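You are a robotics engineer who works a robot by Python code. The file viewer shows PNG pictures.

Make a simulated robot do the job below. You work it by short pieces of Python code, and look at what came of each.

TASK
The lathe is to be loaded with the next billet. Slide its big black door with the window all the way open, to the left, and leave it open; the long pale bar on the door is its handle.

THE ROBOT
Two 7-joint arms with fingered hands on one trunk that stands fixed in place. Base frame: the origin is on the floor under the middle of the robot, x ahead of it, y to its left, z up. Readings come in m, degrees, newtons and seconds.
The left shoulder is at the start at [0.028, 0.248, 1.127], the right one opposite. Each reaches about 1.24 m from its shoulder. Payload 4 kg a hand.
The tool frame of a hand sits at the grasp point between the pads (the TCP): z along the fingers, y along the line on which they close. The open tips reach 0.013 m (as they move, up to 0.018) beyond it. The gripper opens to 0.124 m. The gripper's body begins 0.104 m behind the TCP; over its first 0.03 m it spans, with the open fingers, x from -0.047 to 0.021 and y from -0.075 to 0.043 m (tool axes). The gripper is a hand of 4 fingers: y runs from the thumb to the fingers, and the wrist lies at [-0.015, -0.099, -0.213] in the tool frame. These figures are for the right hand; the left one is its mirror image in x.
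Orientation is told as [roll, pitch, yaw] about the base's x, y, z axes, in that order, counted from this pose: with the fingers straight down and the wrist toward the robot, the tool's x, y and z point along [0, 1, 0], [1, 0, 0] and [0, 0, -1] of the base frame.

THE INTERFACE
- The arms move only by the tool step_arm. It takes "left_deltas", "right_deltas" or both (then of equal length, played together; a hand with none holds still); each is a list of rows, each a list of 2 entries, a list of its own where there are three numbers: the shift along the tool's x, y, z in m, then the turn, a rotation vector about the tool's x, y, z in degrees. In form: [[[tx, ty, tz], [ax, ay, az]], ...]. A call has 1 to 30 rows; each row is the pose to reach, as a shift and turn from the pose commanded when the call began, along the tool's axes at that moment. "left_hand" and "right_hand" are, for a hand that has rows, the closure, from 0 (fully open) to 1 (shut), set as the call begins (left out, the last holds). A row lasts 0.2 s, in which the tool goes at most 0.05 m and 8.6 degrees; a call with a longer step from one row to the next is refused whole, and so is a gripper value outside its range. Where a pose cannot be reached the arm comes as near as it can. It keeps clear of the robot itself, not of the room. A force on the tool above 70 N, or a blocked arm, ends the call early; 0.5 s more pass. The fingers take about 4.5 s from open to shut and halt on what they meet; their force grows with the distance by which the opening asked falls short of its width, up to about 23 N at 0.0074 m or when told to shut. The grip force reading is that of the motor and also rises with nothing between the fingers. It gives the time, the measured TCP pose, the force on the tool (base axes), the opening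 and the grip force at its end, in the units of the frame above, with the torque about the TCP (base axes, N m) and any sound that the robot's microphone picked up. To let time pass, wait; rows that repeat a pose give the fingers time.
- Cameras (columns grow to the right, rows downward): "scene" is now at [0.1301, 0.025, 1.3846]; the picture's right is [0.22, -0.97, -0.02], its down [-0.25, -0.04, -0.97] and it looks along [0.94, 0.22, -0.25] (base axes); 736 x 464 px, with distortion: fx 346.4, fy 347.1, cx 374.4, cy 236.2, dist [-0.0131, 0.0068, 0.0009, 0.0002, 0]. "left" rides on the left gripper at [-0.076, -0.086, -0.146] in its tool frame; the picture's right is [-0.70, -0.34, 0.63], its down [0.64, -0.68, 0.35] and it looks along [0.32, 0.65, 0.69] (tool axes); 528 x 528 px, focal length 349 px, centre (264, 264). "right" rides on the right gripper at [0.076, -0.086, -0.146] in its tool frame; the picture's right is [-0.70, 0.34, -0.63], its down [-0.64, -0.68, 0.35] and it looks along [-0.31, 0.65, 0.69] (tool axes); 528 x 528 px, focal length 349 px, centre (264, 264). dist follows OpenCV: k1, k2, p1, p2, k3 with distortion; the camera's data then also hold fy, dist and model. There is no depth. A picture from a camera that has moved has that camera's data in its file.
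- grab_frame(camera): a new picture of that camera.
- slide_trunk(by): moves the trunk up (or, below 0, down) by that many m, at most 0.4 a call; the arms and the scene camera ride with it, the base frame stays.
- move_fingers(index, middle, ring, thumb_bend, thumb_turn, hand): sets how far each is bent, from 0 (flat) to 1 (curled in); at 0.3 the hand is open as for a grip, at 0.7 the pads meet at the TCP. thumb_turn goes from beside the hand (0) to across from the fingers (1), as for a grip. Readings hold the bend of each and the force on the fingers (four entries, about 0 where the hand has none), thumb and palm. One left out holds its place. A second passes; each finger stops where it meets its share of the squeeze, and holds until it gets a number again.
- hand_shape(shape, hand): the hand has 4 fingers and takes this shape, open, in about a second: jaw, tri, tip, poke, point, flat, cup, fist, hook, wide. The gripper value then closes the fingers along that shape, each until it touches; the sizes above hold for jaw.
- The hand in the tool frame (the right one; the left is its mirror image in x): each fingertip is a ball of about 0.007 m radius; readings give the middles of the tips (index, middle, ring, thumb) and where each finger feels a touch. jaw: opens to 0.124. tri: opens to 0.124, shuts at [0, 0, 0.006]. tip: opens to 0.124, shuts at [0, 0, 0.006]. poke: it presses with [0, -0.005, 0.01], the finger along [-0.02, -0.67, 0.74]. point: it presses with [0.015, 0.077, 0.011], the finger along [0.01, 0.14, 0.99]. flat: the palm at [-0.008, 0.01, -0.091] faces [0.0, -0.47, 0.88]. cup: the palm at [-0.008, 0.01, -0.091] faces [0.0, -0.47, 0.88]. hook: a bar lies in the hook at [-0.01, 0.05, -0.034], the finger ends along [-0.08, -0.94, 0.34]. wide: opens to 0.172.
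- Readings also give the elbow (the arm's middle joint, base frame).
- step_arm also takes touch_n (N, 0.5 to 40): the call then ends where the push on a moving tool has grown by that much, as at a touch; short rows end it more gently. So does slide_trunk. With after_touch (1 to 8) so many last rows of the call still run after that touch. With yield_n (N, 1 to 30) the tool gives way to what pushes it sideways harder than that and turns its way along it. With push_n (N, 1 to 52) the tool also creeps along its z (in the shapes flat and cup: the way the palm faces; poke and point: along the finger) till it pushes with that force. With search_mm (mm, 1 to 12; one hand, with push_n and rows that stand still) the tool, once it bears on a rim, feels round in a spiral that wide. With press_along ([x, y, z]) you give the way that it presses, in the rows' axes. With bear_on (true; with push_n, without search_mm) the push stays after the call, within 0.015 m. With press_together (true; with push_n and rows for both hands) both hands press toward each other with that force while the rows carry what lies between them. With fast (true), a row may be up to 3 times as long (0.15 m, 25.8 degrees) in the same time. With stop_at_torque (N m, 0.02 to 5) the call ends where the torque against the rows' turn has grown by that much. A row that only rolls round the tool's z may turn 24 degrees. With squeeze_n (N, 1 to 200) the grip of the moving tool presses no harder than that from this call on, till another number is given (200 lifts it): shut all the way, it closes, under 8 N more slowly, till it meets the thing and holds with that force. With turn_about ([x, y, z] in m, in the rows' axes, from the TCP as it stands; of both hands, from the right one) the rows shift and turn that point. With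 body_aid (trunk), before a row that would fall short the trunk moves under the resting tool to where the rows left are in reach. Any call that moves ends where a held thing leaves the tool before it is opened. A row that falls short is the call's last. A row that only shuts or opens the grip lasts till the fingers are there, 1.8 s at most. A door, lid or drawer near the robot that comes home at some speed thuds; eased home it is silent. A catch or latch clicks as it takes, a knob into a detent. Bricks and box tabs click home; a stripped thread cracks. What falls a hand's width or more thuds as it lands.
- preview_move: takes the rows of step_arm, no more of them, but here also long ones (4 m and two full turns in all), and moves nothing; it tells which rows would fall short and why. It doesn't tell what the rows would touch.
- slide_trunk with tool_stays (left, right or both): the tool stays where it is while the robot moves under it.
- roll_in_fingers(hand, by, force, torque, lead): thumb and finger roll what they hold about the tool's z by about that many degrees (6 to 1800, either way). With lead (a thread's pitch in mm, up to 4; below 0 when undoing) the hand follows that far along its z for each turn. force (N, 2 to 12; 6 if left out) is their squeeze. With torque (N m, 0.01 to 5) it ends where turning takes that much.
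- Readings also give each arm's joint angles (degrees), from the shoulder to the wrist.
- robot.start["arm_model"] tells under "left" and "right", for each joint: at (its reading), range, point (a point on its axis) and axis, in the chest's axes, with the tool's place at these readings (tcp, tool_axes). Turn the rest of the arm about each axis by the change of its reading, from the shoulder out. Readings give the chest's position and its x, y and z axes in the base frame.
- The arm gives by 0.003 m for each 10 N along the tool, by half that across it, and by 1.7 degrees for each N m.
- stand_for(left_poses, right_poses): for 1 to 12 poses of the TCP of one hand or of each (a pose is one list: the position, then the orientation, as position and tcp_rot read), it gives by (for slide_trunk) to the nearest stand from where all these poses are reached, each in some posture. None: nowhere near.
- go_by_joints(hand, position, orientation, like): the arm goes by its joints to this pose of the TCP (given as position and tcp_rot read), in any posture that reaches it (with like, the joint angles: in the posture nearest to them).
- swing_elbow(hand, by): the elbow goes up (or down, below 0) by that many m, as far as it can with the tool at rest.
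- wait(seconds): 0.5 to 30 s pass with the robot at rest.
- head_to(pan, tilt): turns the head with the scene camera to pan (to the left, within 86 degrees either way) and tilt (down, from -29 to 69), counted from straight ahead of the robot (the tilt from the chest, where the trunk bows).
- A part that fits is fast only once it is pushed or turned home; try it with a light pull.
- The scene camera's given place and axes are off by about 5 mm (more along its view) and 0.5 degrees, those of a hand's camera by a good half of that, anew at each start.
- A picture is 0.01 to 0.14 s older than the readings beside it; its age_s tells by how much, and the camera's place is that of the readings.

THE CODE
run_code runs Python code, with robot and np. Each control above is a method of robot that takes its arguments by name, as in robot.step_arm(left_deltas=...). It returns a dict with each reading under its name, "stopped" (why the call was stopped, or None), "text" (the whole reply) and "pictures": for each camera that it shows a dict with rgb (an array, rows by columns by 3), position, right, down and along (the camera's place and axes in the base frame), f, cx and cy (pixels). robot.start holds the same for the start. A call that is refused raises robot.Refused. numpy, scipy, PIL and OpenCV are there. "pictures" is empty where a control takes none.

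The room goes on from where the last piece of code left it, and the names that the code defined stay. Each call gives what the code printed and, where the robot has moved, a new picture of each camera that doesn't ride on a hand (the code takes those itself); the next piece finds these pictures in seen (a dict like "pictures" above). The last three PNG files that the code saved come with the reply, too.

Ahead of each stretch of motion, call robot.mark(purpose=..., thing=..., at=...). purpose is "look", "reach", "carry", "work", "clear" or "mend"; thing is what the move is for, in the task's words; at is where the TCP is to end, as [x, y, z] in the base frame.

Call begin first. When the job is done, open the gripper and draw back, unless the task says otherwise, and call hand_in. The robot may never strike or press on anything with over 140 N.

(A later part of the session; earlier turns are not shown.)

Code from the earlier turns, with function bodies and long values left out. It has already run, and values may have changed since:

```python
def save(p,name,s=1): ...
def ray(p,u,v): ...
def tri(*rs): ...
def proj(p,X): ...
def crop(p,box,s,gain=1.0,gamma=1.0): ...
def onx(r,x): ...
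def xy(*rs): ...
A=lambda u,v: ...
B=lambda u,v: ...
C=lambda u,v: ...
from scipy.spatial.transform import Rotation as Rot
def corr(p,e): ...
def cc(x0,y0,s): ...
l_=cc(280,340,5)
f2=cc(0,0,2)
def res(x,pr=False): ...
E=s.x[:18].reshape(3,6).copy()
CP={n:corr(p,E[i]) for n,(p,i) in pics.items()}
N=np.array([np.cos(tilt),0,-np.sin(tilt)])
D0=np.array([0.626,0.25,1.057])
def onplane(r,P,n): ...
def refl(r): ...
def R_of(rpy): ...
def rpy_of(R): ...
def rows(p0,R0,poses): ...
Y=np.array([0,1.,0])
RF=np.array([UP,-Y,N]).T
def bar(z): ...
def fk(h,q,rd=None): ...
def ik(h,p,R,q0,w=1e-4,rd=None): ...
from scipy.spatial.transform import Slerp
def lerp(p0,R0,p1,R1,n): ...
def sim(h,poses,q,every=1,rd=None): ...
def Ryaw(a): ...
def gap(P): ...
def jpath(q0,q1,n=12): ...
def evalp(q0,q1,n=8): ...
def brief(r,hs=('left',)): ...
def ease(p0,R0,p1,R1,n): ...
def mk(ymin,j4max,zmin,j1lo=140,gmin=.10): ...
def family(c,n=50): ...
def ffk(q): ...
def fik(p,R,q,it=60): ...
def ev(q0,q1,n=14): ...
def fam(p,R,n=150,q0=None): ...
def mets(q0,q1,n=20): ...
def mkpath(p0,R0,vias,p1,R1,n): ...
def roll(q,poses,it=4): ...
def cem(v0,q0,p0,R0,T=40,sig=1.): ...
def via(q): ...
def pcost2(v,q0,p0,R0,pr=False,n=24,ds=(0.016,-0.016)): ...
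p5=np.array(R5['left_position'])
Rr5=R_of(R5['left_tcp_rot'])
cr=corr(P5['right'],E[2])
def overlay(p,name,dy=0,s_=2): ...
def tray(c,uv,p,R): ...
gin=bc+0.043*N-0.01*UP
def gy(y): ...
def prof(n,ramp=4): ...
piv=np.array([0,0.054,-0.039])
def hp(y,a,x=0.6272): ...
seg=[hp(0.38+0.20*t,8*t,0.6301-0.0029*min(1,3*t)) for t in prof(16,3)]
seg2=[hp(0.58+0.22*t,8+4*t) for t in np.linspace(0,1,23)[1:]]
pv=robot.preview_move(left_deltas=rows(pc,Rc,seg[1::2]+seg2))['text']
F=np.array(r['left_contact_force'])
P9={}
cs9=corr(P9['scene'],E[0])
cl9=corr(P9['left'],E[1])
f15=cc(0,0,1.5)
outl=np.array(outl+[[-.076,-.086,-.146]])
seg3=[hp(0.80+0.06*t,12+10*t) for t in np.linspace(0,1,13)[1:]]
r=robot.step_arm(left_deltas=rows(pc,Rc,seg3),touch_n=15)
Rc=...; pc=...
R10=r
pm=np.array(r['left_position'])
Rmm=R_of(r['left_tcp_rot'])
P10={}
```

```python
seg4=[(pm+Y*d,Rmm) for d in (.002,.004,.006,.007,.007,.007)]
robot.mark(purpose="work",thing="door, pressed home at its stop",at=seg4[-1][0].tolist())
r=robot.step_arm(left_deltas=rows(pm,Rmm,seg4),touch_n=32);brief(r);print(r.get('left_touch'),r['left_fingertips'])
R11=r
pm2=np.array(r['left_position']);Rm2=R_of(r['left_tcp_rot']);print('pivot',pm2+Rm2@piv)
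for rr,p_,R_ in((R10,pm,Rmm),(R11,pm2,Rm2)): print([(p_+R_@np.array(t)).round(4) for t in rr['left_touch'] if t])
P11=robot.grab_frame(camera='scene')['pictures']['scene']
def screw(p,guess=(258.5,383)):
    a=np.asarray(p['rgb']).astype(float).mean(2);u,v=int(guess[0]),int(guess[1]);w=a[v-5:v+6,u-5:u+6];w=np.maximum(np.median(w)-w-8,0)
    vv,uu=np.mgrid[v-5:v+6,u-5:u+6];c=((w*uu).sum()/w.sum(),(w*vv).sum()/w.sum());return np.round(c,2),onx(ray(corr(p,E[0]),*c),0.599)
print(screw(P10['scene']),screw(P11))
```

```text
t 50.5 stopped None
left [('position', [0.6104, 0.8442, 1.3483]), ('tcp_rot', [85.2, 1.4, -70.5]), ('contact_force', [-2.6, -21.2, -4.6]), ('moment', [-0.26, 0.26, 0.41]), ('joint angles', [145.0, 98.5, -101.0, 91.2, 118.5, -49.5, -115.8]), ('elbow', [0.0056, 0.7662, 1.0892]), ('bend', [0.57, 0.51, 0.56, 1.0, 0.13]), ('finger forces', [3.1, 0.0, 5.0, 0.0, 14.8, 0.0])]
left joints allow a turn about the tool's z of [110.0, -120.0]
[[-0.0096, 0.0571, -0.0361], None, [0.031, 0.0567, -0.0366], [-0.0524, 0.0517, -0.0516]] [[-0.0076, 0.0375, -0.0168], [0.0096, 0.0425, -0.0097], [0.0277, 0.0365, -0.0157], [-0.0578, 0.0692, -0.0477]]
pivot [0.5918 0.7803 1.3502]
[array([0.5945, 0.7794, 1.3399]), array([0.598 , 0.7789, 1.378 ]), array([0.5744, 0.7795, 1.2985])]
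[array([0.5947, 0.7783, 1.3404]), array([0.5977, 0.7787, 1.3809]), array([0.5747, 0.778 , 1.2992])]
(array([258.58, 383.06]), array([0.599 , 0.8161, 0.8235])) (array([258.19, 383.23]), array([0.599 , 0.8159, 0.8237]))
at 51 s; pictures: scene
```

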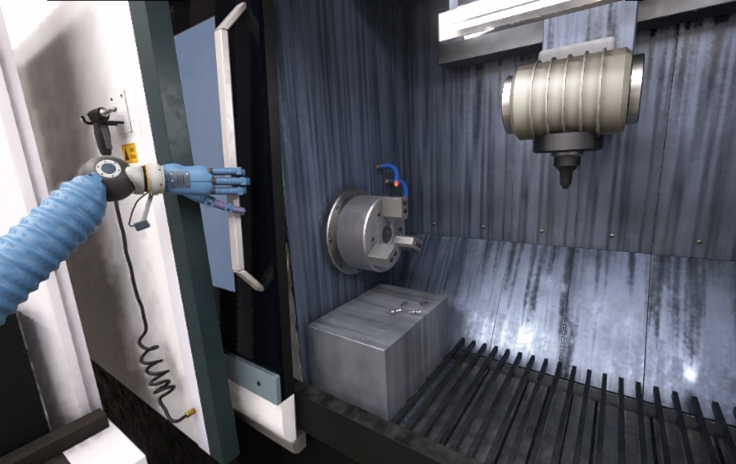

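```python
seg5=[(pm2+Y*d,Rm2) for d in (.003,.006,.008,.008,.008)]
robot.mark(purpose="work",thing="door, pressed home at its stop",at=seg5[-1][0].tolist())
r=robot.step_arm(left_deltas=rows(pm2,Rm2,seg5),touch_n=28);brief(r);print(r.get('left_touch'),r['left_fingertips'])
R12=r
pm3=np.array(r['left_position']);Rm3=R_of(r['left_tcp_rot']);print('pivot',pm3+Rm3@piv,[(pm3+Rm3@np.array(t)).round(4) for t in r['left_touch'] if t])
P12=robot.grab_frame(camera='scene')['pictures']['scene'];print(screw(P12))
```

```text
t 52.0 stopped None
left [('position', [0.6087, 0.8454, 1.3472]), ('tcp_rot', [84.9, 1.2, -70.0]), ('contact_force', [-3.0, -36.6, -5.7]), ('moment', [-0.43, 0.51, 0.67]), ('joint angles', [144.7, 98.6, -100.7, 90.9, 118.2, -49.7, -115.2]), ('elbow', [0.0056, 0.7662, 1.0892]), ('bend', [0.56, 0.51, 0.55, 1.0, 0.13]), ('finger forces', [6.1, 0.0, 9.2, 0.1, 24.8, 0.0])]
left joints allow a turn about the tool's z of [100.0, -120.0]
[[-0.0095, 0.0576, -0.0349], None, [0.03, 0.0574, -0.0361], [-0.0517, 0.0526, -0.0508]] [[-0.0077, 0.039, -0.0161], [0.0096, 0.0425, -0.0097], [0.0271, 0.0373, -0.0157], [-0.0561, 0.0695, -0.0477]]
pivot [0.5907 0.7813 1.3495] [array([0.5949, 0.7792, 1.3396]), array([0.5973, 0.7794, 1.3791]), array([0.5745, 0.778 , 1.2991])]
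(array([257.64, 383.69]), array([0.599 , 0.8166, 0.8233]))
at 52 s; pictures: scene
```

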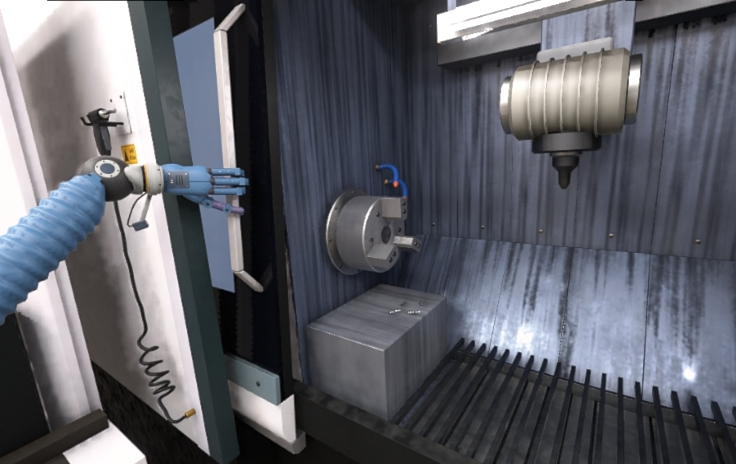

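```python
pcm=pm2+Y*.008;Rcm=Rm2
pv0=pcm+Rcm@piv
S=Slerp([0,1],Rot.from_matrix([Rcm,Ryaw(10)]))
way=[(0,-.005,.0),(.0005,-.012,.15),(.001,-.022,.4),(.001,-.036,.65),(.001,-.05,.85),(-.004,-.062,1),(-.02,-.072,1),(-.045,-.082,1),(-.075,-.094,1),(-.10,-.108,1),(-.118,-.12,1),(-.125,-.125,1)]
seg6=[]
for dx,dy,t in way:
    R=S(t).as_matrix();seg6.append((pv0+np.array([dx,dy,0])-R@piv,R))
Q,Es=roll(np.array(R12['left_joint angles']),seg6);el=np.array([ffk(q)[2][3] for q in Q]);print(el[[0,5,-1]],Q[-1])
pv=robot.preview_move(left_deltas=rows(pcm,Rcm,seg6))['text'];print(pv);assert 'every row' in pv and el[:,0].min()>-.16 and el[:,2].min()>1.0
robot.mark(purpose="clear",thing="door handle",at=seg6[-1][0].tolist())
r=robot.step_arm(left_deltas=rows(pcm,Rcm,seg6));brief(r,('left','right'));print(r.get('left_touch'))
P13=robot.grab_frame(camera='scene')['pictures']['scene'];print(screw(P13));crop(P13,(0,0,736,464),2,gamma=.7).save('s.png')
```

```text
[[ 0.0035  0.7663  1.088 ]
 [ 0.0073  0.7666  1.0894]
 [-0.0552  0.75    1.0177]] [ 146.9747  109.3243  -93.6244  108.9841  121.6006  -57.4812 -109.3101]
every row is in reach
left fingertips at the last pose, as now bent (base frame): [[0.485, 0.687, 1.338], [0.494, 0.685, 1.356], [0.487, 0.689, 1.373], [0.456, 0.652, 1.292]]
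t 55.6 stopped None
left [('position', [0.4925, 0.7286, 1.3475]), ('tcp_rot', [86.5, 1.1, -80.1]), ('contact_force', [-0.1, -0.5, 1.0]), ('moment', [0.01, 0.02, 0.04]), ('joint angles', [146.8, 108.8, -93.2, 109.3, 121.5, -56.8, -109.5]), ('elbow', [-0.0509, 0.7517, 1.0202]), ('bend', [0.58, 0.51, 0.56, 1.0, 0.14]), ('finger forces', [0.0, 0.0, 0.0, 0.0, 0.1, 0.0])]
right [('position', [0.4268, -0.0434, 1.6012]), ('tcp_rot', [-0.1, 0.0, -0.1]), ('contact_force', [0.0, -0.4, 0.1]), ('moment', [0.0, 0.02, 0.05]), ('joint angles', [152.8, 26.8, -76.6, 87.4, 108.8, -112.6, 66.6]), ('elbow', [0.275, -0.4531, 1.5403]), ('bend', [0.3, 0.3, 0.3, 0.3, 0.98]), ('finger forces', [0.0, 0.1, 0.1, 0.0, 0.1, 0.1])]
left joints allow a turn about the tool's z of [110.0, -120.0]
None
(array([258.51, 382.62]), array([0.599 , 0.8165, 0.8235]))
at 56 s; pictures: scene, s.png
```

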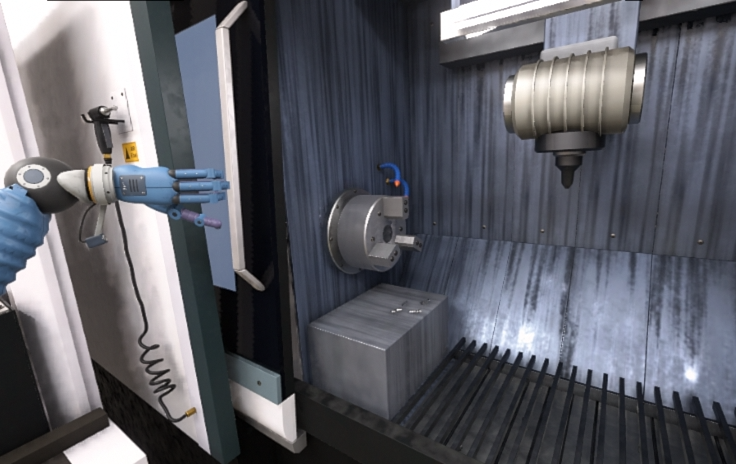

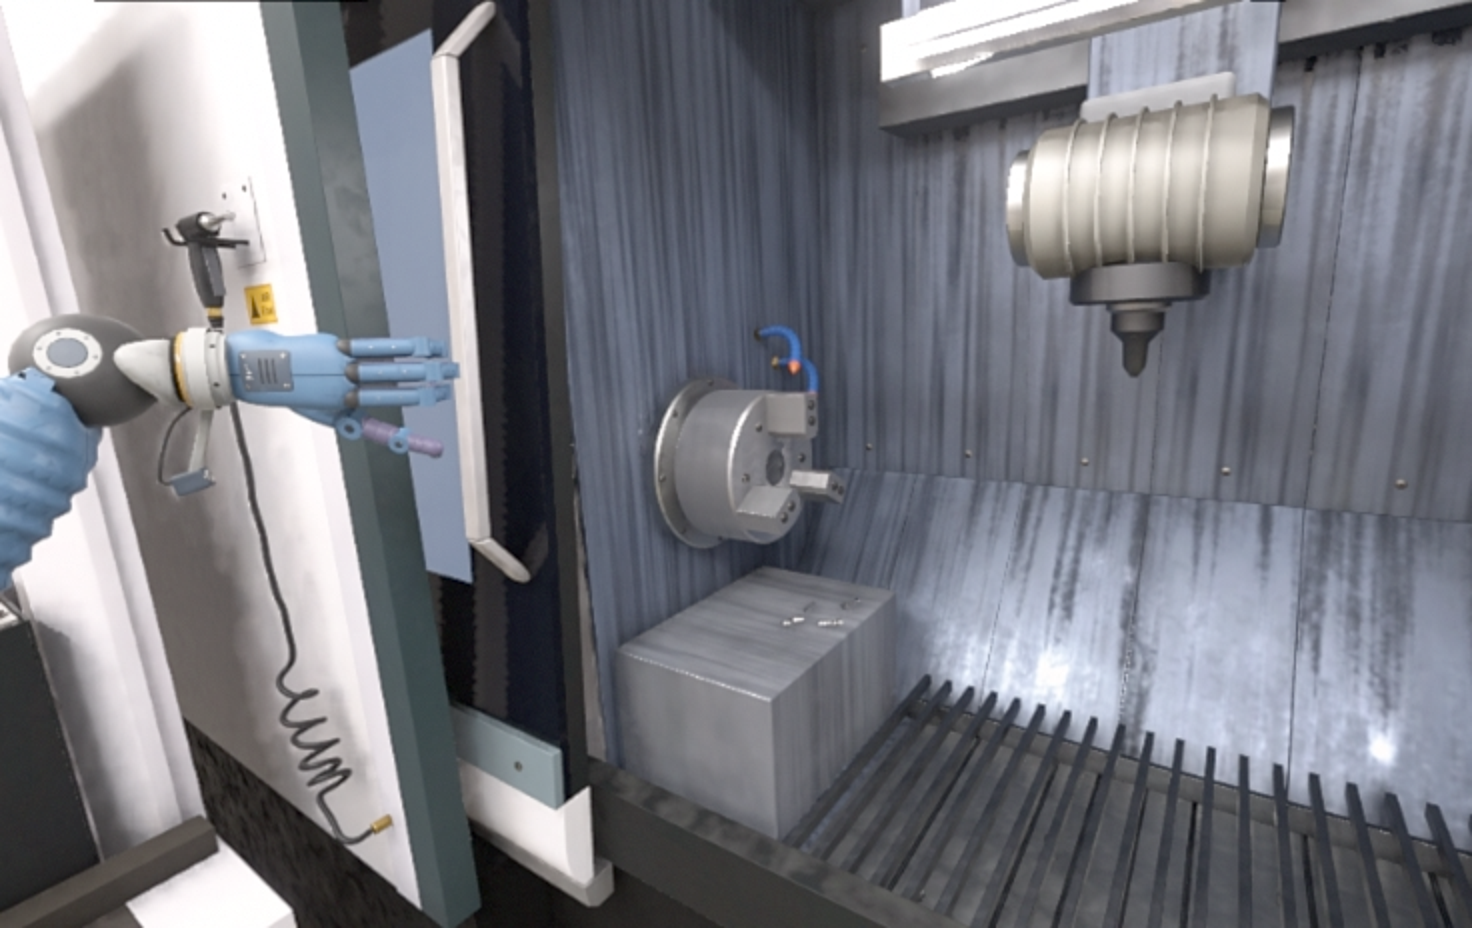

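Request:
hand_in()

```text
Handed in.
```

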